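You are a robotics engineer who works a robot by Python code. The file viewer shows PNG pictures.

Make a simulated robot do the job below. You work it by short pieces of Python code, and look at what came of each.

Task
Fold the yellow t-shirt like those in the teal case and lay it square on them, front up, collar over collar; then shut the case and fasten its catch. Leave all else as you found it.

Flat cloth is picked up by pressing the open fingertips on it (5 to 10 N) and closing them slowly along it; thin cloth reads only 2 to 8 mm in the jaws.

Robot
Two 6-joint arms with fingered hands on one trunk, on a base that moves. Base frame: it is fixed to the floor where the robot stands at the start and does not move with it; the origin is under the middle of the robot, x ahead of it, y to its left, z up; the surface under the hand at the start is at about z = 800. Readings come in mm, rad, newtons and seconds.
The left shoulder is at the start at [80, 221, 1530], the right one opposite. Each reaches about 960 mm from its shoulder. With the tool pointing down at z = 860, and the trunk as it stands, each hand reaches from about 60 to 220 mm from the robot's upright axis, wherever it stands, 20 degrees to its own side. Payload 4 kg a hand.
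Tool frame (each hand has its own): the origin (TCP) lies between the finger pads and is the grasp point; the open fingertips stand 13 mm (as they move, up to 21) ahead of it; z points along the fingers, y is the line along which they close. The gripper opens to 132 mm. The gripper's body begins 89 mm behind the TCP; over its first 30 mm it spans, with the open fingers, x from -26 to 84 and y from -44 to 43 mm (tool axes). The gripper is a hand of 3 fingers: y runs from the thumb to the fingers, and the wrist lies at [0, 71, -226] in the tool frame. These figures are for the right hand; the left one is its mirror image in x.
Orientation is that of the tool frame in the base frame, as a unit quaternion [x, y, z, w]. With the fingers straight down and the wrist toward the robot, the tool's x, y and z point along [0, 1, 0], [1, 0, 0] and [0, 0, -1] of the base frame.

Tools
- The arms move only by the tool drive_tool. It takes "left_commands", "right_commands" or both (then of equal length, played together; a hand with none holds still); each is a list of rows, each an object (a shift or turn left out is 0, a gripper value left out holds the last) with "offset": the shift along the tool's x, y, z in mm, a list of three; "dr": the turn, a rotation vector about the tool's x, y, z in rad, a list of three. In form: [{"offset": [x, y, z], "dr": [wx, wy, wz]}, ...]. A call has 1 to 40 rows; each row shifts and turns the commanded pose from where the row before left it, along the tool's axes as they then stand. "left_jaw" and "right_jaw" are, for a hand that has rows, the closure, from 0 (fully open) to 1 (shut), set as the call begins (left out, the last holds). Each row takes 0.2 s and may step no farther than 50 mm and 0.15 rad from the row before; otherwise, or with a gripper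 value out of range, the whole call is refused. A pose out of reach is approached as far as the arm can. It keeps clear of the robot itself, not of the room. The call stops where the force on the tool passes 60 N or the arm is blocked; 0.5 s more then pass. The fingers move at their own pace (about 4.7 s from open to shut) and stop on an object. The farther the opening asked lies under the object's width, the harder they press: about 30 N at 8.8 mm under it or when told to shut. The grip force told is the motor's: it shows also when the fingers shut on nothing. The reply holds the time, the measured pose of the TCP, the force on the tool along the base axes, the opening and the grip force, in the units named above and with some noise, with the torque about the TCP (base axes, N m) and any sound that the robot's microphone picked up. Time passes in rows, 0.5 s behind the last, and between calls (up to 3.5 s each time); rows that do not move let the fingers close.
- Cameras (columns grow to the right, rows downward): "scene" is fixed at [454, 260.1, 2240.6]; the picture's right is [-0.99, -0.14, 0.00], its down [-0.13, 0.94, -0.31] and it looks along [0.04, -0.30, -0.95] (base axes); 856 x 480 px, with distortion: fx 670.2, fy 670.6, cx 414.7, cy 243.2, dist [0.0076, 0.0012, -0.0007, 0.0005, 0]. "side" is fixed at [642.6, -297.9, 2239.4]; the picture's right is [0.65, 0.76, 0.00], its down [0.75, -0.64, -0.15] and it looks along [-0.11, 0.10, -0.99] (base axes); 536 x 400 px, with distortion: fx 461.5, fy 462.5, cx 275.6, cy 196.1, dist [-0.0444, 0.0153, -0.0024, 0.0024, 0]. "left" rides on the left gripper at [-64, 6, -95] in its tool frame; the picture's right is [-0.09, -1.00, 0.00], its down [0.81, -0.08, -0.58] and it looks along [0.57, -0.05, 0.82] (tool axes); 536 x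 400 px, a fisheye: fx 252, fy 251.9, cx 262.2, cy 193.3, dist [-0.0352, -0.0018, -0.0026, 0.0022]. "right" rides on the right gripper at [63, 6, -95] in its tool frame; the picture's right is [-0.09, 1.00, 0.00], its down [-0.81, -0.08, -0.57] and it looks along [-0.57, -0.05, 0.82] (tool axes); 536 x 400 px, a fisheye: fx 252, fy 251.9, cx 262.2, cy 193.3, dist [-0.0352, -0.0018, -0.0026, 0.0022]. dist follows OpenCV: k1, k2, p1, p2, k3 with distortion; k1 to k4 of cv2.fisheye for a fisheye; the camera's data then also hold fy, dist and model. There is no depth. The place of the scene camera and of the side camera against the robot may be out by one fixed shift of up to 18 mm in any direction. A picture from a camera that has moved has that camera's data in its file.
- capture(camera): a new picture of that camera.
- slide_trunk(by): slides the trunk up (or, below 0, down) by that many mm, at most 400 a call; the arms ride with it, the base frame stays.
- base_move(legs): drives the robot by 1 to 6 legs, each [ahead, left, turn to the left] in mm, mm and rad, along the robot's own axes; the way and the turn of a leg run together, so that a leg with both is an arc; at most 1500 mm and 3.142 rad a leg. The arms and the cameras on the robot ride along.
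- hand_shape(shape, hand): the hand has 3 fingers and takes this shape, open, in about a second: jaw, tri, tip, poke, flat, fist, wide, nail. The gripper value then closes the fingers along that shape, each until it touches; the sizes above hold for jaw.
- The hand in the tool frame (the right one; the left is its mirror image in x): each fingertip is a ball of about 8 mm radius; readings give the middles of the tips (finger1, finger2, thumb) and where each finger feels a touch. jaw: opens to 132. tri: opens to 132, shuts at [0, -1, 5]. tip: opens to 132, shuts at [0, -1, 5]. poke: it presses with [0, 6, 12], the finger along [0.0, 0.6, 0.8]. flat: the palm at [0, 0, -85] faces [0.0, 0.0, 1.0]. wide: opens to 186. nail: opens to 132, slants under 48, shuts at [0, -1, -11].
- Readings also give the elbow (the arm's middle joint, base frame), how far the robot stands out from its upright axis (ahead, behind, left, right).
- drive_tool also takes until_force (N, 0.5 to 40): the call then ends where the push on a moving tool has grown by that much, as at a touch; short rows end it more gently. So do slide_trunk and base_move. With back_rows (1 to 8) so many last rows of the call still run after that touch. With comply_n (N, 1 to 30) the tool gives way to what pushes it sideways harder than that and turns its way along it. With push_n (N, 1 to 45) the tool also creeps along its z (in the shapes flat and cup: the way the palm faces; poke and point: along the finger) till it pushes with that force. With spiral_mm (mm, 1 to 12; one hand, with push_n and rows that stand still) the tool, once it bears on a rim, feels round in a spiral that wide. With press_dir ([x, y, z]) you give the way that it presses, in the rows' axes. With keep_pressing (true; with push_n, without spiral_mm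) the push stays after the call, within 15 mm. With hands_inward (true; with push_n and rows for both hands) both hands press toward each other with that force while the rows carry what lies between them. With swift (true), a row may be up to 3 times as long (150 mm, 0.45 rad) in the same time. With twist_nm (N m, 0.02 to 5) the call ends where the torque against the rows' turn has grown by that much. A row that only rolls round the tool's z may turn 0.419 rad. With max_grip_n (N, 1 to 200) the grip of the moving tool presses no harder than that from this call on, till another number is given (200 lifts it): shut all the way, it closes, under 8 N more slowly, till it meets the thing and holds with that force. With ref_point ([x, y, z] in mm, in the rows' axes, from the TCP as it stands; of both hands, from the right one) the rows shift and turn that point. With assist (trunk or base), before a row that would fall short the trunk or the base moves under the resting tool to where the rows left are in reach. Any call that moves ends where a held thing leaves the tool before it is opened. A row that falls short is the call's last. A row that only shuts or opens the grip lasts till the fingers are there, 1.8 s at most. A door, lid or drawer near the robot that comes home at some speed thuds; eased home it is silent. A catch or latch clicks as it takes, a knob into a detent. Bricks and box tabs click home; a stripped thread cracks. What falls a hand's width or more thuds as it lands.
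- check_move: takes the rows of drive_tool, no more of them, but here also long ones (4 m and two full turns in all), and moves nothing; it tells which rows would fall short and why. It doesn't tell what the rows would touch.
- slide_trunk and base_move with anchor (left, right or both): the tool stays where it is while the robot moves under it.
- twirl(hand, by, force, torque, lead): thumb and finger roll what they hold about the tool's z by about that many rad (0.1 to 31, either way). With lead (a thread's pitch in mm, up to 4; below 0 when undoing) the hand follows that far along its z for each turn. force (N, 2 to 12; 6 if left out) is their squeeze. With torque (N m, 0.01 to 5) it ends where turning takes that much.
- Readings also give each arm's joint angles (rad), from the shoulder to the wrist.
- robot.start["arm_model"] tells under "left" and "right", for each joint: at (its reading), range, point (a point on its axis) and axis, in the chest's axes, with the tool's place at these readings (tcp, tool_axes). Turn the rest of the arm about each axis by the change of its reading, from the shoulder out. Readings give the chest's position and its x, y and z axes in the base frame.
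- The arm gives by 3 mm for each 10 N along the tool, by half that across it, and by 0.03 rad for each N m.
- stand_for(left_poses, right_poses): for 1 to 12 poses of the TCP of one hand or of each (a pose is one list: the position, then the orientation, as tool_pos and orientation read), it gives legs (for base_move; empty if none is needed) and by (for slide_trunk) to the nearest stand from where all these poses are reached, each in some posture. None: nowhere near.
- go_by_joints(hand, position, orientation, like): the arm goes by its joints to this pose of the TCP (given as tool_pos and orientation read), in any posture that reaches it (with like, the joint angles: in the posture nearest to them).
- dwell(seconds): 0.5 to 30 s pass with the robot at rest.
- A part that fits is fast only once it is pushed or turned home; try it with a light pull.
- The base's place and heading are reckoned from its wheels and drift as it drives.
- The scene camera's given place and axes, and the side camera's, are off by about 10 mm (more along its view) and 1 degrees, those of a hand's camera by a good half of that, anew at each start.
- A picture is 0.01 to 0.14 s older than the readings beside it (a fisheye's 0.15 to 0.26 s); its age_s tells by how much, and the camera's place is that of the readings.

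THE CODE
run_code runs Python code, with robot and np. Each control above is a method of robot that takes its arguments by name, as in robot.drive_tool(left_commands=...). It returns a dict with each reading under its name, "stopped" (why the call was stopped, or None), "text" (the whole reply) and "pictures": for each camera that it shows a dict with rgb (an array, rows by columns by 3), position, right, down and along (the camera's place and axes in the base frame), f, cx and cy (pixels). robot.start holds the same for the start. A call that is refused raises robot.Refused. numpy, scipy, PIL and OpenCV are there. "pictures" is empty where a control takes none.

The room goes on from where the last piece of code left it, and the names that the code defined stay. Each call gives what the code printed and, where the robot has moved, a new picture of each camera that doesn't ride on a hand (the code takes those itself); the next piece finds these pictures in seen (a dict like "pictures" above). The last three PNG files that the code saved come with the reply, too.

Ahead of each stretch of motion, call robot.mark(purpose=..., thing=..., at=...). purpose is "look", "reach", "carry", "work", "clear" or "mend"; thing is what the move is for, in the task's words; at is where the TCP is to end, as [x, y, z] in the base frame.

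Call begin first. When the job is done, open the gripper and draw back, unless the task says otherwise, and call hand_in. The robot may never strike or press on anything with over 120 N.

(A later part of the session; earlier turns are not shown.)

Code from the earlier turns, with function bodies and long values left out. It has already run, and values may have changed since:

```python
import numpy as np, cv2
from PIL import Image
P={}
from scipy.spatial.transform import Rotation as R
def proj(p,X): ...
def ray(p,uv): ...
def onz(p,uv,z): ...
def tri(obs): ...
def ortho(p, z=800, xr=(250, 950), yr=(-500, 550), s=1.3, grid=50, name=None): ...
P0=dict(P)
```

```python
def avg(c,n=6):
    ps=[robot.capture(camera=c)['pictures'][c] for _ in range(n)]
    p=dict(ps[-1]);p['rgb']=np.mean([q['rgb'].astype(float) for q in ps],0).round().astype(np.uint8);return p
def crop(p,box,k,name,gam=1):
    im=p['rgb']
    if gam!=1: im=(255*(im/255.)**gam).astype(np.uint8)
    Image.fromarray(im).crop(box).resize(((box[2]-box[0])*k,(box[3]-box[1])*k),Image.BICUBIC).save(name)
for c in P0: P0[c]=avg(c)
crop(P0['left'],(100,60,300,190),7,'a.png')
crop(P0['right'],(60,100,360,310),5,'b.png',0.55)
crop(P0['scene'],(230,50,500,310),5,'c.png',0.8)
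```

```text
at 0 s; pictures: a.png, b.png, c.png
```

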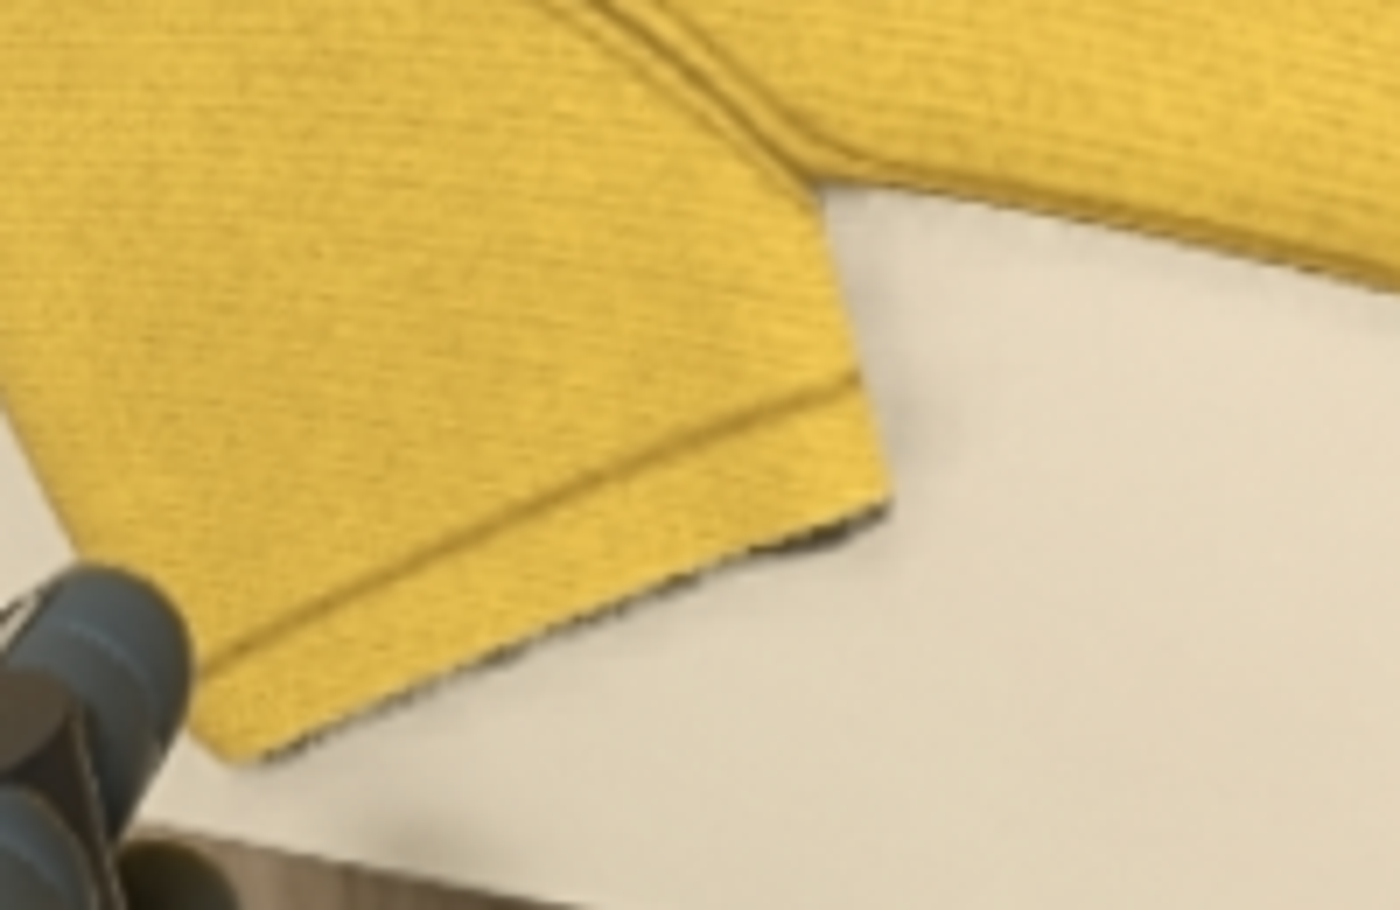

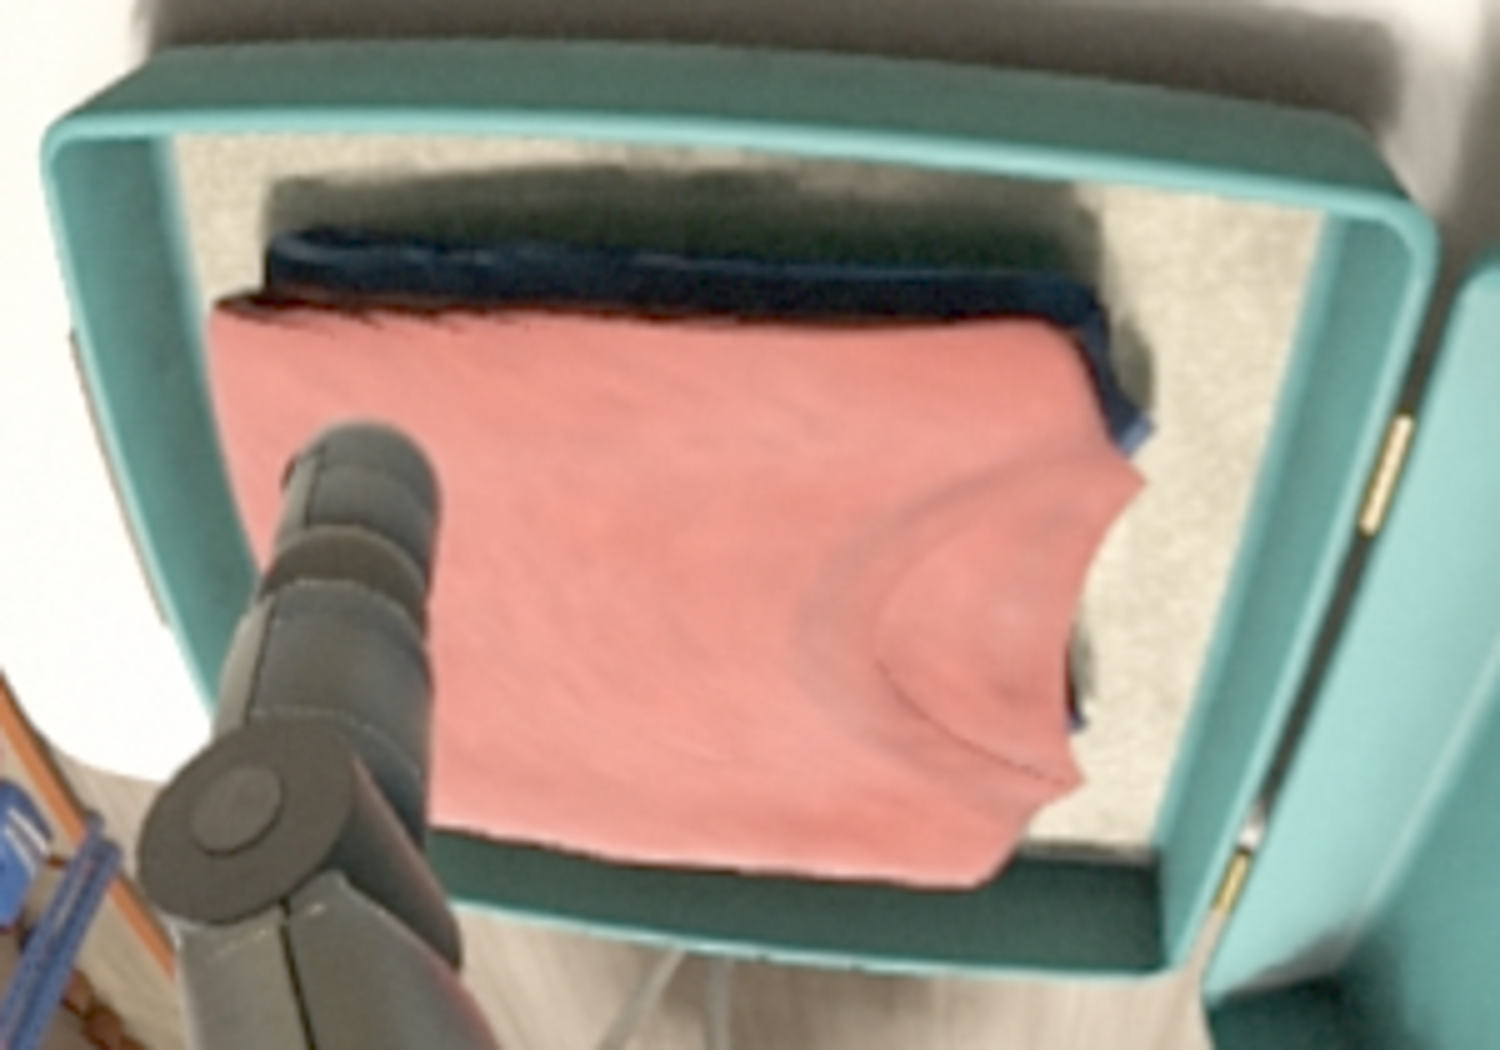

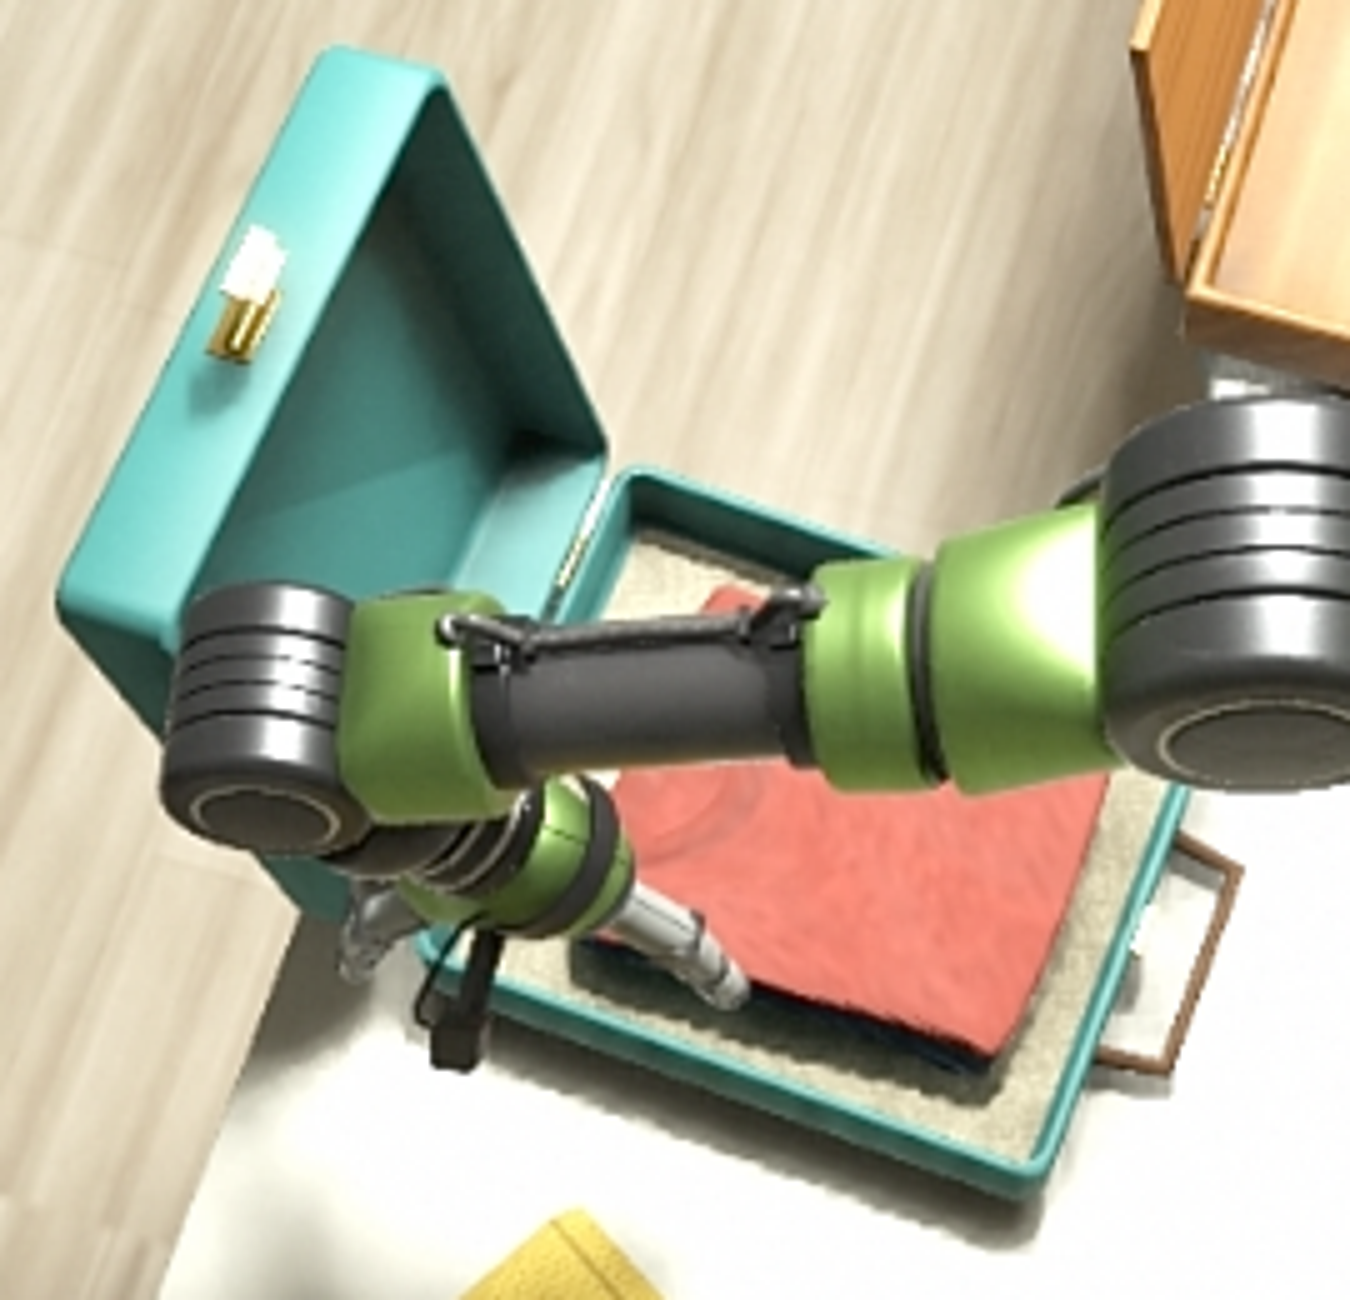

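```python
import os
print(os.cpu_count())
AM=robot.start['arm_model']
IDX=[0,1,3,4,5,6]
def rot(a,t):
    a=np.array(a,float);a/=np.linalg.norm(a);K=np.array([[0,-a[2],a[1]],[a[2],0,-a[0]],[-a[1],a[0],0]])
    return np.eye(3)+np.sin(t)*K+(1-np.cos(t))*K@K
def fk(h,q):
    m=AM[h];Rm=np.eye(3);t=np.zeros(3);pts=[];axs=[]
    for j,i in enumerate(IDX):
        p=np.array(m['point'][i]);a=np.array(m['axis'][i])
        pts.append(Rm@p+t);axs.append(Rm@a)
        Rj=rot(a,q[j]-m['at'][i]);t=Rm@(p-Rj@p)+t;Rm=Rm@Rj
    return Rm@np.array(m['tcp'])+t,Rm@np.array(m['tool_axes']).T,np.array(pts),np.array(axs)
for h in ['left','right']:
    q=np.array(robot.start[h+'_joint angles'])[IDX];p,Rm,pts,_=fk(h,q)
    C=np.array(robot.start['chest axes']).T
    print(C@p+robot.start['chest position'],(C@Rm).round(3))
    print(np.linalg.norm(pts[2]-pts[1]),np.linalg.norm(pts[4]-pts[2]))
ortho(P0['scene'],z=200,xr=(-300,700),yr=(-700,500),s=0.9,grid=100,name='a.png')
ortho(P0['side'],z=200,xr=(-500,700),yr=(-900,700),s=0.8,grid=100,name='b.png')
ortho(P0['side'],z=803,xr=(150,900),yr=(-480,520),s=1.6,name='c.png');
```

```text
2
[562.48227616 378.38706    910.35020029] [[ 0.002  1.     0.003]
 [ 1.    -0.002 -0.001]
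 [-0.001  0.003 -1.   ]]
376.9008092323497 344.14854492687687
[ 631.36141432 -143.23448392  963.35555938] [[ 0.     1.     0.001]
 [ 1.    -0.     0.001]
 [ 0.001  0.001 -1.   ]]
376.8603056836843 344.15452882950336
at 0 s; pictures: a.png, b.png, c.png
```

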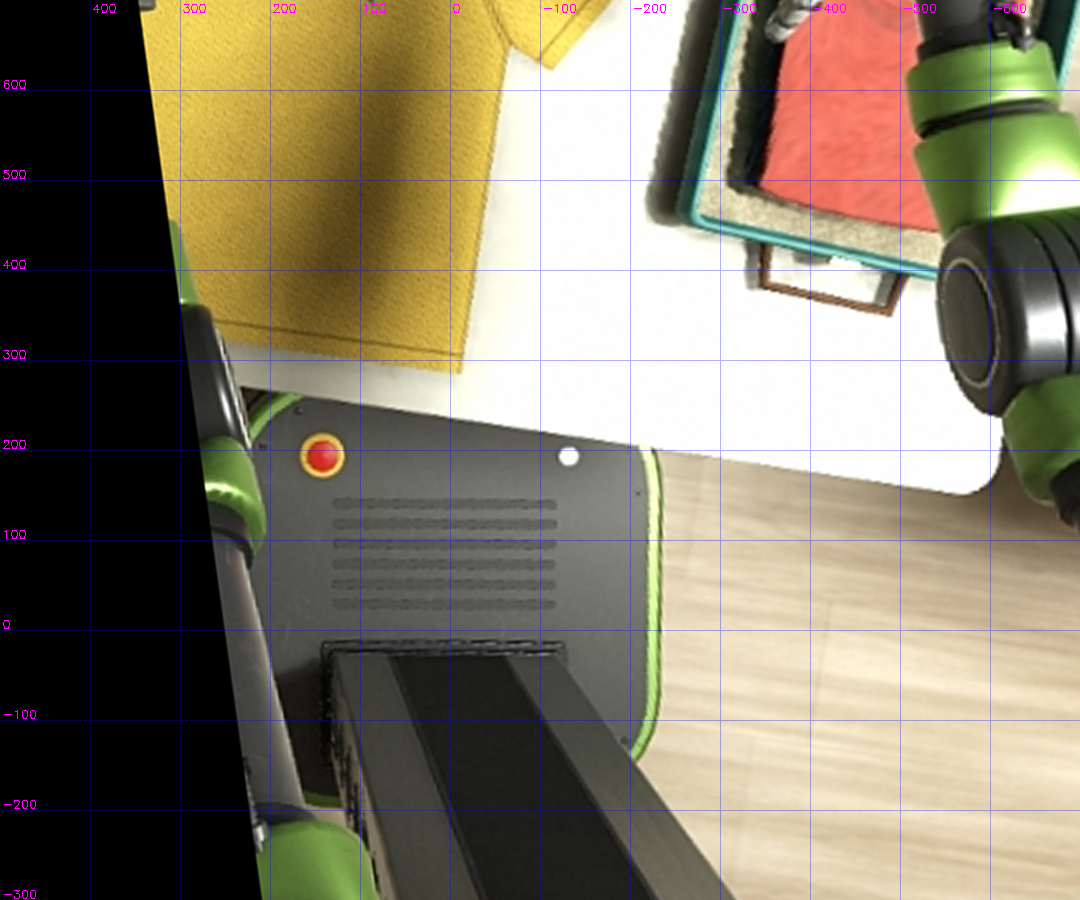

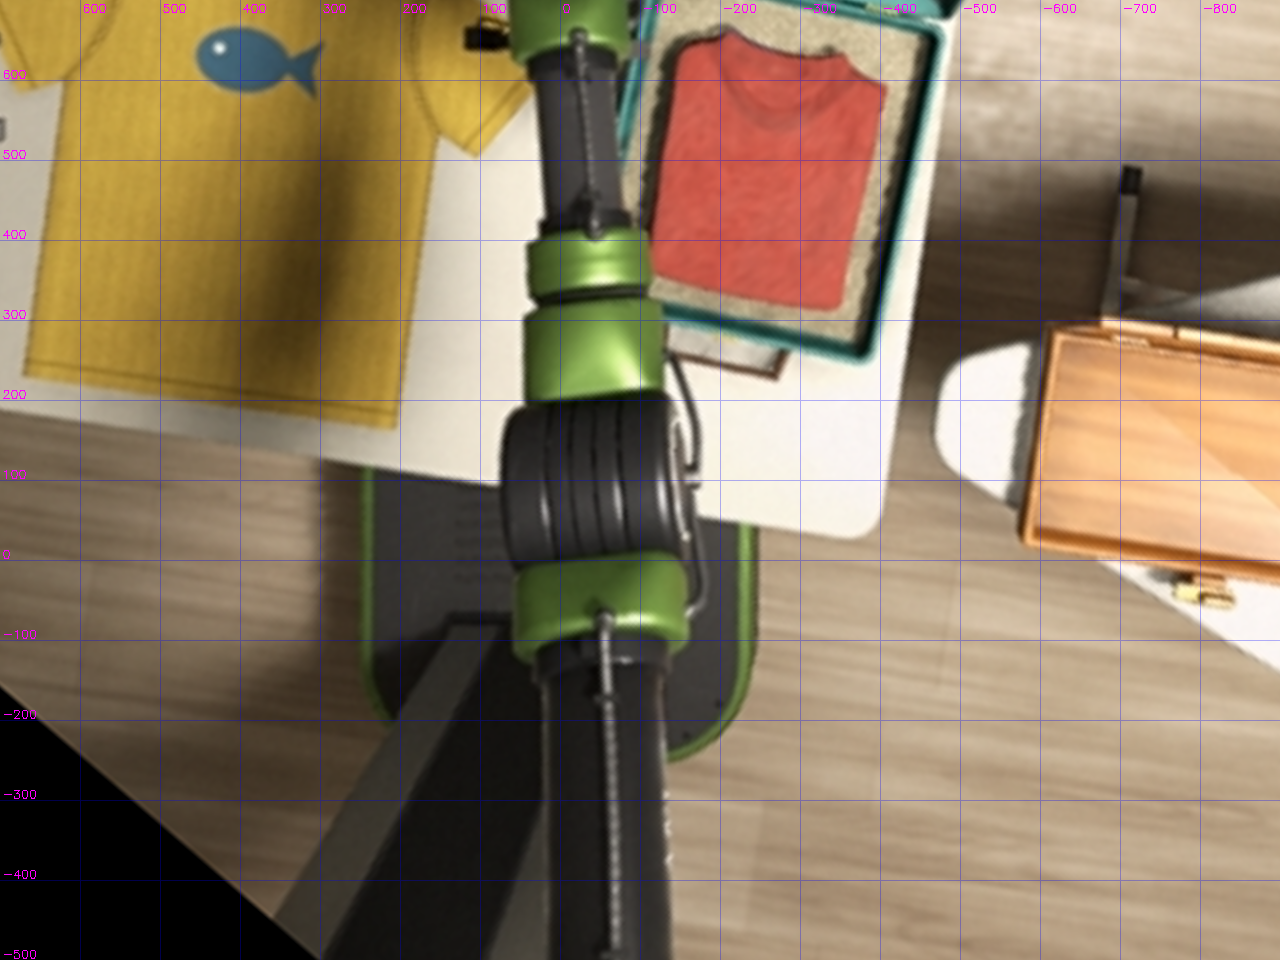

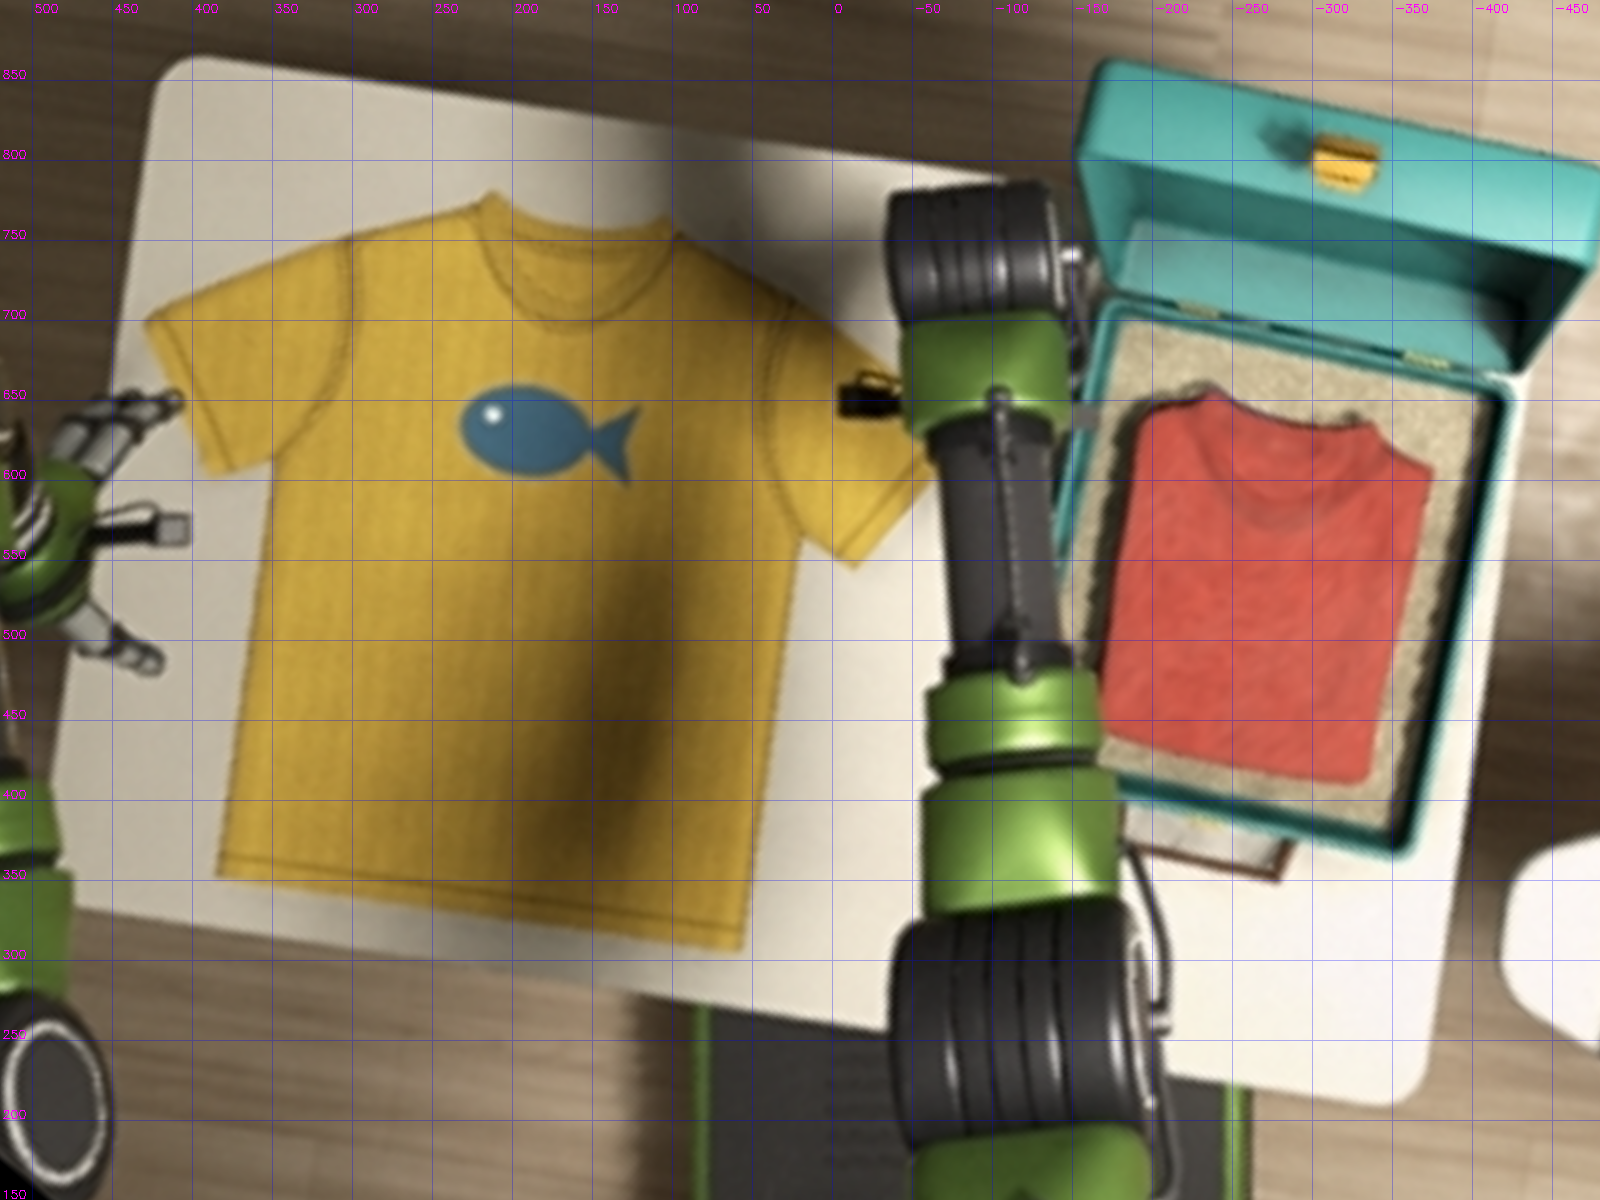

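```python
A_=np.array([0.990,-0.141,0]);A_/=np.linalg.norm(A_);B_=np.array([-A_[1],A_[0],0]);Z_=np.array([0,0,1.])
def T(a,b,z): return a*A_+b*B_+z*Z_
def toT(p): p=np.array(p,float);return np.array([p@A_,p@B_,p[2]]).round(1)
def Rz(d): return rot([0,0,1],np.radians(d))
def ori(yaw,lean=(0,0)):
    # yaw of tool y (deg, base); lean: horizontal vector (deg) toward which the fingers point
    y=np.array([np.cos(np.radians(yaw)),np.sin(np.radians(yaw)),0]);z=-Z_
    M=np.stack([np.cross(y,z),y,z],1)
    l=np.array([lean[0],lean[1],0.]);n=np.linalg.norm(l)
    if n>1e-6: M=rot(np.cross(z,l),np.radians(n))@M
    return M
LIM={h:np.array(AM[h]['range'])[IDX] for h in AM}
def chest(base):
    bx,by,hd,tz=base
    return Rz(hd)@np.array([8.,1,0])+np.array([bx,by,1528+tz]),Rz(hd)@np.array(robot.start['chest axes']).T
def ik(h,p,M,base,q0):
    c,C=chest(base);p=C.T@(p-c);M=C.T@M;q=np.array(q0,float)
    for it in range(60):
        pp,MM,pts,axs=fk(h,q)
        e=np.r_[p-pp,200*R.from_matrix(M@MM.T).as_rotvec()]
        if np.linalg.norm(e)<0.3:break
        J=np.r_[np.cross(axs,pp-pts).T,200*axs.T]
        dq=J.T@np.linalg.solve(J@J.T+25*np.eye(6),e);m=np.abs(dq).max()
        q+=dq*min(1,0.3/m); q[2]=max(q[2],0.03)
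    W=pts@C.T+c
    return q,np.linalg.norm(e),W
def segd(a,b,c,d):
    t=np.linspace(0,1,12)[:,None];X=a+(b-a)*t;Y=c+(d-c)*t
    return np.linalg.norm(X[:,None]-Y[None],axis=2).min()
def caps(h,p,M,W):
    s=1 if h=='right' else -1
    return [(W[1],W[2],65),(W[2],W[4],48),(W[4],W[4],62),(W[4],p+M@[0,0,-110],45),(p+M@[0,0,-90],p+M@[0,0,-5],28),(p+M@[s*30,6,-115],p+M@[s*68,6,-100],20)]
def clear(cl,cr): return min(segd(a,b,c,d)-r-s for a,b,r in cl for c,d,s in cr)
Q0={h:np.array(robot.start[h+'_joint angles'])[IDX] for h in AM}
def interp(k0,k1,step=40,ang=0.12):
    n=1
    for (p0,M0),(p1,M1) in zip(k0,k1):
        n=max(n,int(np.ceil(np.linalg.norm(p1-p0)/step)),int(np.ceil(np.linalg.norm(R.from_matrix(M0.T@M1).as_rotvec())/ang)))
    return [[(p0+(p1-p0)*i/n,M0@R.from_rotvec(R.from_matrix(M0.T@M1).as_rotvec()*i/n).as_matrix()) for (p0,M0),(p1,M1) in zip(k0,k1)] for i in range(1,n+1)]
def test(keys,base,q=None,verbose=True):
    q=dict(q or Q0);prev=None;worst=[0,9,999]
    for k in keys:
        seq=[k] if prev is None else interp(prev,k,60,0.25)
        w=[0,9,999]
        for s in seq:
            cs=[]
            for h,(p,M) in zip(['left','right'],s):
                q[h],e,W=ik(h,p,M,base,q[h]);cs.append(caps(h,p,M,W))
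                w[0]=max(w[0],e);w[1]=min(w[1],np.minimum(q[h]-LIM[h][:,0],LIM[h][:,1]-q[h]).min())
            w[2]=min(w[2],clear(*cs))
        if verbose: print('err %.0f margin %.2f clear %.0f'%tuple(w),'L',q['left'].round(2),'R',q['right'].round(2))
        worst=[max(worst[0],w[0]),min(worst[1],w[1]),min(worst[2],w[2])];prev=k
    return q,worst
S0=np.array([612,-45,818.]);H0=np.array([322,75,818.])
for base in [(0,0,0,-150),(0,100,-20,-100),(0,150,-25,-100)]:
    print(base)
    keys=[[(S0,ori(-115)),(H0,ori(-110))]]
    keys.append([(S0+[20,100,250],ori(-110,(15,-10))),(H0+[30,70,190],ori(-100,(0,0)))])
    for ph,c,ln in [(0,(520,150),30),(45,(540,200),50),(90,(560,250),60),(135,(590,330),50),(180,(600,450),35)]:
        d=Rz(ph)@A_*152;c=np.array([*c,0.])
        l=ln*np.array([np.cos(np.radians((ph-90)*.4)),np.sin(np.radians((ph-90)*.4))])
        keys.append([(c+d+[0,0,1300],ori(-105+ph,l)),(c-d+[0,0,1222],ori(-100+ph,l))])
    test(keys,base)
```

```text
(0, 0, 0, -150)
err 0 margin 0.29 clear -34 L [-0.58  0.66  0.84 -0.69 -1.61 -1.41] R [-0.82 -0.17  1.97  0.28 -1.16  2.71]
err 0 margin 0.05 clear -84 L [-0.39  0.56  1.77 -0.7  -1.96 -1.81] R [-0.86  0.23  2.12  0.34 -1.71  2.76]
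err 0 margin -0.19 clear -80 L [-0.19  0.98  1.82 -0.61 -2.2  -1.98] R [-1.14  0.73  2.06 -0.31 -2.18  2.46]
err 0 margin -0.37 clear -55 L [ 0.16  0.87  2.01 -0.37 -2.36 -1.34] R [-1.04  0.62  2.23 -0.25 -2.38  1.6 ]
err 0 margin -0.60 clear 66 L [ 0.45  0.78  2.23  0.   -2.61 -0.61] R [-0.81  0.63  2.09 -0.25 -2.37  0.71]
err 0 margin -0.88 clear 124 L [ 0.62  0.84  2.26  0.83 -2.89  0.67] R [-0.72  1.04  1.26 -0.31 -2.17  0.  ]
err 131 margin -0.87 clear 63 L [ 0.72  0.9   2.22  1.55 -2.72  2.  ] R [-0.84  1.48  0.33 -0.41 -1.79 -0.49]
(0, 100, -20, -100)
err 0 margin 0.40 clear 24 L [-0.39  0.63  0.75 -0.66 -1.61 -1.22] R [-0.8  -0.14  1.8   0.51 -1.17  2.29]
err 0 margin 0.01 clear -77 L [-0.22  0.4   1.86 -0.75 -2.   -1.66] R [-0.91  0.16  2.03  0.5  -1.67  2.49]
err 0 margin -0.26 clear -76 L [-0.01  0.8   2.04 -0.76 -2.27 -1.97] R [-1.21  0.57  2.17 -0.11 -2.11  2.36]
err 0 margin -0.44 clear -53 L [ 0.38  0.66  2.29 -0.51 -2.45 -1.35] R [-1.08  0.46  2.28 -0.04 -2.26  1.48]
err 0 margin -0.69 clear 77 L [ 0.72  0.57  2.53 -0.07 -2.7  -0.6 ] R [-0.88  0.54  2.05 -0.1  -2.22  0.57]
err 0 margin -0.95 clear 124 L [ 0.94  0.65  2.58  1.32 -2.96  1.2 ] R [-0.88  0.99  1.18 -0.25 -2.01 -0.12]
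err 128 margin -0.90 clear 46 L [ 1.07  0.72  2.55  1.88 -2.7   2.36] R [-1.05  1.42  0.33 -0.4  -1.68 -0.6 ]
(0, 150, -25, -100)
err 0 margin 0.41 clear 49 L [-0.36  0.7   0.61 -0.65 -1.6  -1.13] R [-0.72 -0.14  1.8   0.58 -1.25  2.14]
err 0 margin -0.03 clear -61 L [-0.21  0.42  1.83 -0.78 -2.03 -1.6 ] R [-0.86  0.15  2.05  0.57 -1.73  2.4 ]
err 0 margin -0.28 clear -63 L [-0.01  0.8   2.04 -0.83 -2.29 -1.94] R [-1.17  0.54  2.25 -0.02 -2.15  2.3 ]
err 0 margin -0.48 clear -36 L [ 0.36  0.65  2.34 -0.61 -2.48 -1.35] R [-1.02  0.44  2.33  0.05 -2.29  1.41]
err 0 margin -0.75 clear 83 L [ 0.7   0.55  2.61 -0.19 -2.76 -0.62] R [-0.85  0.53  2.06 -0.05 -2.22  0.49]
err 0 margin -1.01 clear 124 L [ 0.93  0.66  2.67  1.76 -2.97  1.75] R [-0.88  0.98  1.21 -0.24 -2.01 -0.2 ]
err 113 margin -0.89 clear 40 L [ 1.09  0.73  2.65  2.02 -2.67  2.6 ] R [-1.08  1.42  0.33 -0.41 -1.65 -0.66]
at 0 s; pictures: none, as the robot has not moved
```

```python
def lT(a,b): return (a*A_+b*B_)[:2]
YA=np.degrees(np.arctan2(A_[1],A_[0]));print(YA)
print('--- G1, left hand sleeve, right hand hem')
for base in [(0,150,-20,-50),(-30,150,-25,0),(0,120,-20,-80)]:
    print(base)
    keys=[[(S0,ori(-110,(20,-5))),(H0,ori(-100,(0,0)))]]
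    for ph,c,z,ln,lr in [(20,(520,60),930,30,5),(45,(580,100),1050,50,40),(70,(660,130),1180,70,65),(90,(760,130),1300,85,80),(90,(560,160),1100,60,55),(90,(450,180),960,45,35),(90,(630,150),840,20,20)]:
        d=Rz(ph)@A_*152;c=np.array([*c,0.])
        keys.append([(c+d+[0,0,z],ori(-105+ph,lT(ln,0))),(c-d+[0,0,max(z-78,830)],ori(-100+ph,lT(lr,0)))])
    test(keys,base)
print('--- G3 close hands, left far')
for base in [(0,250,-25,-50),(30,330,-40,-50),(30,330,-55,-50)]:
  for yl,yr in [(-90,-90),(90,90),(-90,90),(90,-90)]:
    keys=[[(T(600,b,z),ori(YA+yl,lT(0,0))),(T(450,b,z),ori(YA+yr,lT(20,0)))] for b,z in [(480,818),(270,950),(60,830)]]
    q={'left':np.array([0,.5,1,0,-1.5,np.radians(yl)]),'right':np.array([0,.5,1,0,-1.5,-np.radians(yr)])}
    print(base,yl,yr,np.round(test(keys,base,q,False)[1],2))
```

```text
-8.105793581956034
--- G1, left hand sleeve, right hand hem
(0, 150, -20, -50)
err 0 margin 0.45 clear 18 L [-0.52  0.65  0.49 -0.81 -1.37 -0.65] R [-0.64 -0.15  1.66  0.66 -1.23  1.9 ]
err 0 margin 0.30 clear 13 L [-0.27  0.33  1.34 -0.75 -1.71 -0.77] R [-0.48 -0.04  1.66  0.67 -1.57  1.51]
err 0 margin 0.26 clear 90 L [-0.06  0.19  1.82 -0.62 -1.74 -0.59] R [-0.52 -0.07  1.97  0.41 -1.57  1.02]
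err 0 margin 0.27 clear 120 L [ 0.17  0.2   2.1  -0.32 -1.72 -0.39] R [-0.54  0.17  1.93  0.08 -1.58  0.6 ]
err 0 margin 0.29 clear 132 L [ 0.28  0.37  2.11 -0.02 -1.69 -0.15] R [-0.52  0.55  1.59 -0.18 -1.46  0.29]
err 0 margin 0.16 clear 138 L [ 0.33 -0.18  2.38 -0.04 -1.84 -0.22] R [-0.63  0.11  1.86 -0.09 -1.73  0.42]
err 0 margin 0.20 clear 139 L [ 0.39 -0.46  2.27 -0.06 -1.71 -0.28] R [-0.68 -0.02  1.71  0.06 -1.76  0.51]
err 10 margin 0.11 clear 128 L [ 0.28  0.3   1.22 -0.1  -1.86 -0.19] R [-0.49  0.81  0.33  0.11 -1.47  0.28]
(-30, 150, -25, 0)
err 26 margin 0.02 clear 33 L [-0.39  0.81  0.05 -0.87 -1.15 -0.47] R [-0.68  0.01  1.34  0.7  -1.14  1.76]
err 706 margin -5.21 clear 52 L [-0.15  6.64  1.16 -0.74 -1.56  5.59] R [-0.55  0.12  1.33  0.68 -1.44  1.39]
err 0 margin -4.39 clear 89 L [ 0.07  6.46  1.69 -0.6  -1.6   5.74] R [-0.58  0.04  1.7   0.42 -1.44  0.94]
err 0 margin -4.28 clear 126 L [ 0.3   6.44  1.98 -0.29 -1.56  5.91] R [-0.61  0.25  1.67  0.09 -1.4   0.56]
err 0 margin -4.43 clear 132 L [ 0.41  6.59  2.02  0.   -1.53  6.11] R [-0.59  0.63  1.29 -0.18 -1.25  0.31]
err 0 margin -4.33 clear 138 L [ 0.47  6.08  2.24 -0.02 -1.68  6.03] R [-0.68  0.21  1.58 -0.08 -1.55  0.4 ]
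err 0 margin -3.83 clear 139 L [ 0.54  5.86  2.1  -0.05 -1.57  5.95] R [-0.73  0.12  1.4   0.06 -1.6   0.46]
err 78 margin -4.51 clear 128 L [ 0.39  6.68  0.93 -0.11 -1.66  6.09] R [-0.57  0.87  0.17  0.11 -1.34  0.26]
(0, 120, -20, -80)
err 0 margin 0.50 clear -14 L [-0.48  0.47  0.91 -0.8  -1.51 -0.85] R [-0.72 -0.13  1.73  0.62 -1.25  2.03]
err 0 margin 0.26 clear -4 L [-0.22  0.29  1.49 -0.76 -1.75 -0.88] R [-0.56 -0.03  1.73  0.67 -1.59  1.63]
err 0 margin 0.22 clear 82 L [ 0.    0.19  1.91 -0.61 -1.79 -0.7 ] R [-0.6  -0.03  2.02  0.38 -1.63  1.13]
err 0 margin 0.22 clear 110 L [ 0.25  0.24  2.15 -0.28 -1.79 -0.47] R [-0.61  0.23  1.96  0.05 -1.66  0.66]
err 0 margin 0.21 clear 132 L [ 0.36  0.43  2.13  0.03 -1.77 -0.19] R [-0.58  0.6   1.6  -0.21 -1.53  0.32]
err 0 margin 0.06 clear 138 L [ 0.44 -0.12  2.43  0.01 -1.95 -0.31] R [-0.7   0.16  1.89 -0.11 -1.81  0.48]
err 0 margin 0.10 clear 139 L [ 0.53 -0.43  2.34 -0.05 -1.8  -0.42] R [-0.76  0.02  1.76  0.07 -1.84  0.59]
err 0 margin 0.03 clear 128 L [ 0.34  0.29  1.33 -0.13 -1.94 -0.26] R [-0.54  0.8   0.43  0.13 -1.56  0.34]
--- G3 close hands, left far
(0, 250, -25, -50) -90 -90 [ 6.241e+01  3.000e-02 -4.625e+01]
(0, 250, -25, -50) 90 90 [ 77.11   0.1  -88.59]
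(0, 250, -25, -50) -90 90 [ 7.711e+01  3.000e-02 -9.515e+01]
(0, 250, -25, -50) 90 -90 [ 0.26  0.38 13.  ]
(30, 330, -40, -50) -90 -90 [ 53.84  -0.09 -41.42]
(30, 330, -40, -50) 90 90 [662.96  -5.02 -85.28]
(30, 330, -40, -50) -90 90 [662.96  -5.02 -93.63]
(30, 330, -40, -50) 90 -90 [0.26 0.4  9.29]
(30, 330, -55, -50) -90 -90 [1182.38   -8.56  -56.69]
(30, 330, -55, -50) 90 90 [  71.73    0.19 -100.95]
(30, 330, -55, -50) -90 90 [ 7.1730e+01 -1.0000e-01 -1.0944e+02]
(30, 330, -55, -50) 90 -90 [1182.38   -8.56  -57.59]
at 0 s; pictures: none, as the robot has not moved
```

```python
GL=np.array([716,330,818.]);GR=np.array([671,12,818.])
def qs(yl,yr): return {'left':np.array([0,.5,1,0,-1.2,np.radians(yl)]),'right':np.array([0,.5,1,0,-1.2,-np.radians(yr)])}
for base in [(20,190,0,-120),(20,190,0,-170)]:
    print(base)
    keys=[[(GL,ori(112)),(GR,ori(-128))]]
    for a,z,ln in [(680,950,35),(740,1100,65),(815,1200,80),(760,1130,80),(560,990,70),(370,850,55)]:
        keys.append([(T(a,255+140,z),ori(112,lT(ln,0))),(T(a,255-140,z),ori(-128,lT(ln,0)))])
    test(keys,base,qs(112,-128))
    for nm,sg in [('left side',1),('right side',-1)]:
      for far in 'LR':
        for yl,yr in [(90,-90),(120,-120)]:
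            keys=[]
            for vs,vh,zs,zh in [(240,150,818,818),(90,90,940,870),(-60,30,830,830)]:
                pn=T(400,255+sg*vs,zs);pf=T(720,255+sg*vh,zh)
                keys.append([(pf,ori(YA+yl)),(pn,ori(YA+yr))] if far=='L' else [(pn,ori(YA+yl)),(pf,ori(YA+yr))])
            print(nm,far,yl,np.round(test(keys,base,qs(yl,yr),False)[1],2))
```

```text
(20, 190, 0, -120)
err 0 margin 0.75 clear 231 L [-0.03  0.64  0.79  0.68 -1.2   1.8 ] R [ 0.02  0.41  1.17  0.59 -1.18  2.09]
err 0 margin 0.80 clear 190 L [-0.07  0.28  1.57  0.79 -1.03  1.69] R [-0.02  0.13  1.77  0.57 -0.93  1.94]
err 0 margin 0.69 clear 190 L [-0.07  0.31  1.67  1.06 -0.78  1.31] R [-0.03  0.16  1.87  0.76 -0.64  1.58]
err 0 margin 0.73 clear 190 L [-0.08  0.51  1.48  1.33 -0.67  0.97] R [-0.    0.36  1.72  1.02 -0.54  1.23]
err 0 margin 0.79 clear 190 L [-0.07  0.32  1.57  1.47 -0.66  0.8 ] R [-0.02  0.17  1.78  1.22 -0.46  1.  ]
err 0 margin 0.54 clear 190 L [-0.02 -0.23  1.91  1.51 -0.71  0.74] R [-0.15 -0.38  2.03  1.45 -0.3   0.75]
err 0 margin -1.32 clear 190 L [ 0.14 -0.63  1.92  1.58 -0.86  0.54] R [-0.73 -0.72  1.95  4.18 -0.3  -1.78]
left side L 90 [49.32 -0.   18.19]
left side L 120 [697.69  -5.23  13.2 ]
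left side R 90 [77.87 -0.   89.91]
left side R 120 [57.51 -0.   82.81]
right side L 90 [8.813e+01 4.000e-02 5.126e+01]
right side L 120 [66.28  0.08 43.55]
right side R 90 [ 9.47  0.27 18.54]
right side R 120 [ 2.000e-02  1.300e-01 -2.181e+01]
(20, 190, 0, -170)
err 0 margin 0.67 clear 231 L [-0.03  0.6   1.    0.65 -1.34  1.91] R [ 0.02  0.4   1.33  0.56 -1.31  2.18]
err 0 margin 0.69 clear 190 L [-0.07  0.31  1.67  0.74 -1.13  1.8 ] R [-0.02  0.17  1.87  0.52 -1.05  2.03]
err 0 margin 0.61 clear 190 L [-0.07  0.35  1.76  0.96 -0.85  1.46] R [-0.03  0.22  1.96  0.65 -0.75  1.72]
err 0 margin 0.65 clear 190 L [-0.08  0.56  1.55  1.19 -0.71  1.15] R [-0.    0.42  1.78  0.86 -0.61  1.42]
err 0 margin 0.69 clear 190 L [-0.07  0.35  1.67  1.3  -0.69  1.01] R [-0.02  0.21  1.88  0.98 -0.53  1.26]
err 0 margin 0.40 clear 190 L [-0.02 -0.22  2.05  1.34 -0.73  0.96] R [-0.15 -0.37  2.17  1.03 -0.35  1.19]
err 1 margin 0.38 clear 190 L [ 0.14 -0.68  2.09  1.47 -0.87  0.71] R [-0.73 -0.77  2.12  1.43  0.26  0.96]
left side L 90 [28.07 -0.   -8.25]
left side L 120 [  0.08  -0.14 -49.3 ]
left side R 90 [ 5.492e+01 -4.000e-02  8.587e+01]
left side R 120 [669.26  -5.07  45.68]
right side L 90 [64.87  0.13 29.19]
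right side L 120 [3.505e+01 4.000e-02 4.745e+01]
right side R 90 [  0.03   0.23 -26.53]
right side R 120 [  0.18   0.11 -52.27]
at 0 s; pictures: none, as the robot has not moved
```

```python
import itertools
def tilt(M,deg):  # about closing axis; positive: fingers point away from the robot
    y=M[:,1];s=np.sign(np.cross(y,M[:,2])@A_);return rot(y,s*np.radians(deg))@M
for base in [(20,190,0,-130),(60,190,0,-130),(60,190,0,-80)]:
    for nm,sg in [('left side',1),('right side',-1)]:
      res=[]
      for far in 'LR':
        for yl,yr,tf,tn in itertools.product([90,115],[-90,-115],[0,20],[0,20]):
            keys=[]
            for vs,vh,zs,zh in [(240,150,818,818),(90,90,940,870),(-60,30,830,830)]:
                pn=T(400,255+sg*vs,zs);pf=T(720,255+sg*vh,zh)
                keys.append([(pf,tilt(ori(YA+yl),tf)),(pn,tilt(ori(YA+yr),tn))] if far=='L' else [(pn,tilt(ori(YA+yl),tn)),(pf,tilt(ori(YA+yr),tf))])
            w=test(keys,base,qs(yl,yr),False)[1]
            if w[0]<1 and w[1]>0.1: res.append((round(w[2]),round(w[1],2),far,yl,yr,tf,tn))
      print(base,nm,sorted(res)[::-1][:5])
```

```text
(20, 190, 0, -130) left side [(-36, np.float64(0.47), 'L', 90, -90, 20, 20), (-42, np.float64(0.46), 'L', 90, -90, 20, 0), (-57, np.float64(0.47), 'L', 115, -90, 20, 20), (-74, np.float64(0.46), 'L', 115, -90, 20, 0)]
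(20, 190, 0, -130) right side [(-6, np.float64(0.44), 'R', 90, -115, 0, 20), (-15, np.float64(0.32), 'R', 90, -115, 0, 0), (-24, np.float64(0.24), 'R', 115, -115, 0, 0), (-29, np.float64(0.44), 'R', 90, -90, 20, 20), (-32, np.float64(0.32), 'R', 90, -90, 20, 0)]
(60, 190, 0, -130) left side [(68, np.float64(0.2), 'R', 90, -90, 20, 20), (47, np.float64(0.2), 'R', 90, -115, 20, 20), (44, np.float64(0.29), 'R', 115, -90, 20, 0), (34, np.float64(0.17), 'R', 115, -90, 20, 20), (19, np.float64(0.17), 'R', 115, -115, 20, 20)]
(60, 190, 0, -130) right side [(16, np.float64(0.13), 'L', 90, -90, 20, 20), (1, np.float64(0.16), 'L', 90, -115, 20, 0), (0, np.float64(0.13), 'L', 115, -90, 20, 20), (-1, np.float64(0.21), 'L', 90, -90, 20, 0), (-3, np.float64(0.36), 'R', 90, -90, 0, 20)]
(60, 190, 0, -80) left side [(-24, np.float64(0.38), 'L', 90, -90, 20, 20), (-33, np.float64(0.53), 'L', 90, -90, 20, 0), (-39, np.float64(0.38), 'L', 115, -90, 20, 20), (-65, np.float64(0.53), 'L', 115, -90, 20, 0)]
(60, 190, 0, -80) right side [(42, np.float64(0.43), 'R', 90, -90, 0, 20), (16, np.float64(0.43), 'R', 90, -90, 0, 0), (13, np.float64(0.19), 'R', 115, -90, 0, 0), (11, np.float64(0.47), 'R', 90, -115, 0, 20), (-2, np.float64(0.46), 'R', 90, -115, 0, 0)]
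at 0 s; pictures: none, as the robot has not moved
```

```python
for base in [(20,180,0,-90),(20,180,-8,-90)]:
    for nm,sg in [('left side',1),('right side',-1)]:
      res=[]
      far='R' if sg>0 else 'L'
      for yl,yr,tf,tn in itertools.product([90,115,150],[-90,-115,-150],[0,20],[0,20]):
            keys=[]
            for vs,vh,zs,zh in [(240,150,818,818),(90,90,940,870),(-60,30,830,830)]:
                pn=T(330,240+sg*vs,zs);pf=T(640,240+sg*vh,zh)
                keys.append([(pf,tilt(ori(YA+yl),tf)),(pn,tilt(ori(YA+yr),tn))] if far=='L' else [(pn,tilt(ori(YA+yl),tn)),(pf,tilt(ori(YA+yr),tf))])
            w=test(keys,base,qs(yl,yr),False)[1]
            if w[0]<1 and w[1]>0.05: res.append((round(w[2]),float(round(w[1],2)),far,yl,yr,tf,tn))
      print(base,nm,sorted(res)[::-1][:7])
    keys=[[(GL,ori(112)),(GR,ori(-128))]]
    for a,z,ln in [(680,950,35),(740,1100,65),(815,1200,80),(760,1130,80),(520,990,70),(350,880,55),(280,850,45)]:
        keys.append([(T(a,245+140,z),ori(108,lT(ln,0))),(T(a,245-140,z),ori(-118,lT(ln,0)))])
    test(keys,base,qs(112,-128))
```

```text
(20, 180, 0, -90) left side [(78, 0.23, 'R', 90, -90, 20, 20), (56, 0.23, 'R', 90, -115, 20, 20), (48, 0.3, 'R', 115, -90, 20, 0), (48, 0.21, 'R', 115, -90, 20, 20), (40, 0.1, 'R', 90, -90, 20, 0), (35, 0.21, 'R', 115, -115, 20, 20), (22, 0.3, 'R', 115, -115, 20, 0)]
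(20, 180, 0, -90) right side [(27, 0.18, 'L', 90, -90, 20, 20), (8, 0.18, 'L', 115, -90, 20, 20), (5, 0.1, 'L', 90, -115, 20, 0), (2, 0.28, 'L', 90, -90, 20, 0), (-21, 0.1, 'L', 115, -115, 20, 0), (-26, 0.28, 'L', 115, -90, 20, 0)]
err 0 margin 0.57 clear 231 L [-0.01  0.69  0.61  0.72 -1.11  1.69] R [ 0.01  0.42  1.06  0.61 -1.09  2.05]
err 0 margin 0.86 clear 190 L [-0.06  0.28  1.49  0.83 -1.02  1.57] R [-0.01  0.13  1.69  0.65 -0.98  1.72]
err 0 margin 0.74 clear 190 L [-0.06  0.29  1.62  1.11 -0.79  1.18] R [-0.01  0.15  1.83  0.81 -0.72  1.38]
err 0 margin 0.78 clear 190 L [-0.07  0.49  1.44  1.37 -0.7   0.85] R [ 0.01  0.34  1.69  1.01 -0.62  1.08]
err 0 margin 0.83 clear 190 L [-0.07  0.3   1.52  1.5  -0.69  0.68] R [-0.01  0.15  1.74  1.18 -0.54  0.87]
err 0 margin 0.53 clear 190 L [ 0.   -0.33  1.92  1.56 -0.76  0.58] R [-0.18 -0.48  2.03  1.44 -0.33  0.61]
err 0 margin -1.62 clear 190 L [ 0.21 -0.68  1.95  1.53 -0.95  0.49] R [-0.83 -0.76  1.99  4.48 -0.29 -2.17]
err 0 margin -2.07 clear 190 L [ 0.47 -0.79  1.99  1.33 -1.18  0.56] R [-1.49 -0.8   2.01  4.93 -0.85 -2.23]
(20, 180, -8, -90) left side []
(20, 180, -8, -90) right side [(25, 0.24, 'L', 115, -90, 0, 20), (19, 0.24, 'L', 90, -90, 20, 20), (12, 0.34, 'L', 115, -90, 0, 0), (11, 0.15, 'L', 115, -115, 0, 0), (3, 0.24, 'L', 115, -90, 20, 20), (0, 0.15, 'L', 90, -115, 20, 0), (-2, 0.34, 'L', 90, -90, 20, 0)]
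err 0 margin 0.80 clear 231 L [ 0.15  0.54  0.87  0.7  -1.21  1.75] R [-0.15  0.54  0.87  0.63 -1.02  2.02]
err 0 margin 0.80 clear 190 L [ 0.1   0.19  1.6   0.83 -1.06  1.57] R [-0.17  0.22  1.58  0.65 -0.95  1.72]
err 0 margin 0.84 clear 190 L [ 0.1   0.21  1.73  1.1  -0.83  1.2 ] R [-0.17  0.23  1.72  0.81 -0.69  1.37]
err 0 margin 0.88 clear 190 L [ 0.09  0.41  1.57  1.33 -0.73  0.91] R [-0.15  0.42  1.56  1.04 -0.59  1.03]
err 0 margin 0.94 clear 190 L [ 0.1   0.22  1.63  1.47 -0.72  0.72] R [-0.17  0.24  1.63  1.2  -0.52  0.84]
err 0 margin 0.59 clear 190 L [ 0.21 -0.41  1.97  1.59 -0.82  0.55] R [-0.34 -0.39  1.98  1.34 -0.32  0.71]
err 0 margin 0.41 clear 190 L [ 0.58 -0.74  1.96  1.48 -1.17  0.43] R [-0.81 -0.69  1.97  1.37  0.13  0.88]
err 0 margin 0.33 clear 125 L [ 1.13 -0.82  1.99  1.16 -1.63  0.38] R [-1.25 -0.75  2.    1.8   0.5   0.73]
at 0 s; pictures: none, as the robot has not moved
```

```python
from scipy.interpolate import PchipInterpolator
from scipy.spatial.transform import RotationSpline
HS=['left','right']
last=robot.start
def pose(h): return np.array(last[h+'_tool_pos'],float),R.from_quat(last[h+'_orientation']).as_matrix()
def show(r):
    global last
    if 'left_tool_pos' in r: last=r
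    print('t',r.get('clock'),'stopped:',r['stopped'],'base',r.get('robot x, y, heading'),'chest z',r['chest position'][2])
    for h in HS: print(' ',h,r[h+'_tool_pos'],'T',toT(r[h+'_tool_pos']),'F',r[h+'_force'],'open',r[h+'_opening'],'grip',r[h+'_grip_force'],'q',np.round(np.array(r[h+'_joint angles'])[IDX],2))
    ex=[l for l in r['text'].split('\n') if l.split(':')[0] not in robot.start and not l.startswith('at ')]
    if ex: print('  ',ex)
def rows(p,M,seq):
    out=[]
    for p1,M1 in seq:
        out.append({'offset':[float(x) for x in (M.T@(p1-p))],'dr':[float(x) for x in R.from_matrix(M.T@M1).as_rotvec()]});p,M=p1,M1
    return out
def path(keys,n,ease=True,ts=None):
    # keys: list of (p,M), first is the start
    if ts is None:
        d=[np.linalg.norm(b[0]-a[0])+250*np.linalg.norm(R.from_matrix(a[1].T@b[1]).as_rotvec())+1e-3 for a,b in zip(keys,keys[1:])]
        ts=np.r_[0,np.cumsum(d)]
    ts=np.array(ts,float);ts/=ts[-1]
    s=np.arange(1,n+1)/n
    if ease: s=s-0.5*np.sin(2*np.pi*s)/(2*np.pi)
    s=np.clip(s,0,1)
    Pp=PchipInterpolator(ts,np.array([k[0] for k in keys]))(s)
    from scipy.spatial.transform import Slerp
    Ms=Slerp(ts,R.from_matrix(np.array([k[1] for k in keys])))(s).as_matrix()
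    return list(zip(Pp,Ms))
def mk(L=None,Rr=None,n=20,ease=True,ts=None):
    kw={}
    for h,ks in zip(HS,[L,Rr]):
        if ks is not None: kw[h+'_commands']=rows(*pose(h),path([pose(h)]+list(ks),n,ease,ts))
    return kw
def mx(kw): return [(round(max(np.linalg.norm(r['offset']) for r in v),1),round(max(np.linalg.norm(r['dr']) for r in v),3)) for k,v in kw.items() if k.endswith('commands')]
def chk(kw):
    t=robot.check_move(**{k:v for k,v in kw.items() if k.endswith('commands')})['text'];print(mx(kw),t[:900]);return t
def go(kw,**o):
    r=robot.drive_tool(**kw,**o);show(r);return r
def cap(c): return robot.capture(camera=c)['pictures'][c]
robot.mark(purpose='reach',thing='yellow t-shirt',at=[716,330,880])
show(robot.base_move(legs=[[0,180,0]]))
up=np.array([0,0,150.])
pl,_=pose('left');pr,_=pose('right')
kw=mk([((pl+GL+up)/2,ori(56)),(GL+up,ori(112))],[((pr+GR+up)/2,ori(-64)),(GR+up,ori(-128))],n=24)
chk(kw)
```

```text
t 2.2 stopped: None base [-1.7, 176.8, 0.0] chest z 1530.0
  left [566.6, 556.7, 907.4] T [482.4 631.  907.4] F [0.1, -0.1, 0.2] open 132.0 grip 0.1 q [ 0.28  0.62  0.73 -0.2  -2.02 -0.3 ]
  right [635.4, 35.7, 961.3] T [624.  124.9 961.3] F [0.3, 0.2, 0.1] open 132.0 grip 0.1 q [-0.13  0.84  0.49  0.09 -2.02  0.14]
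[(np.float64(17.3), np.float64(0.122)), (np.float64(2.7), np.float64(0.139))] every row is in reach
left fingertips at the last pose, as now bent (base frame): [[698.0, 401.0, 965.0], [676.0, 392.0, 965.0], [743.0, 258.0, 965.0]]
right fingertips at the last pose, as now bent (base frame): [[632.0, -56.0, 964.0], [613.0, -41.0, 964.0], [714.0, 69.0, 966.0]]
at 2 s; pictures: scene, side
```

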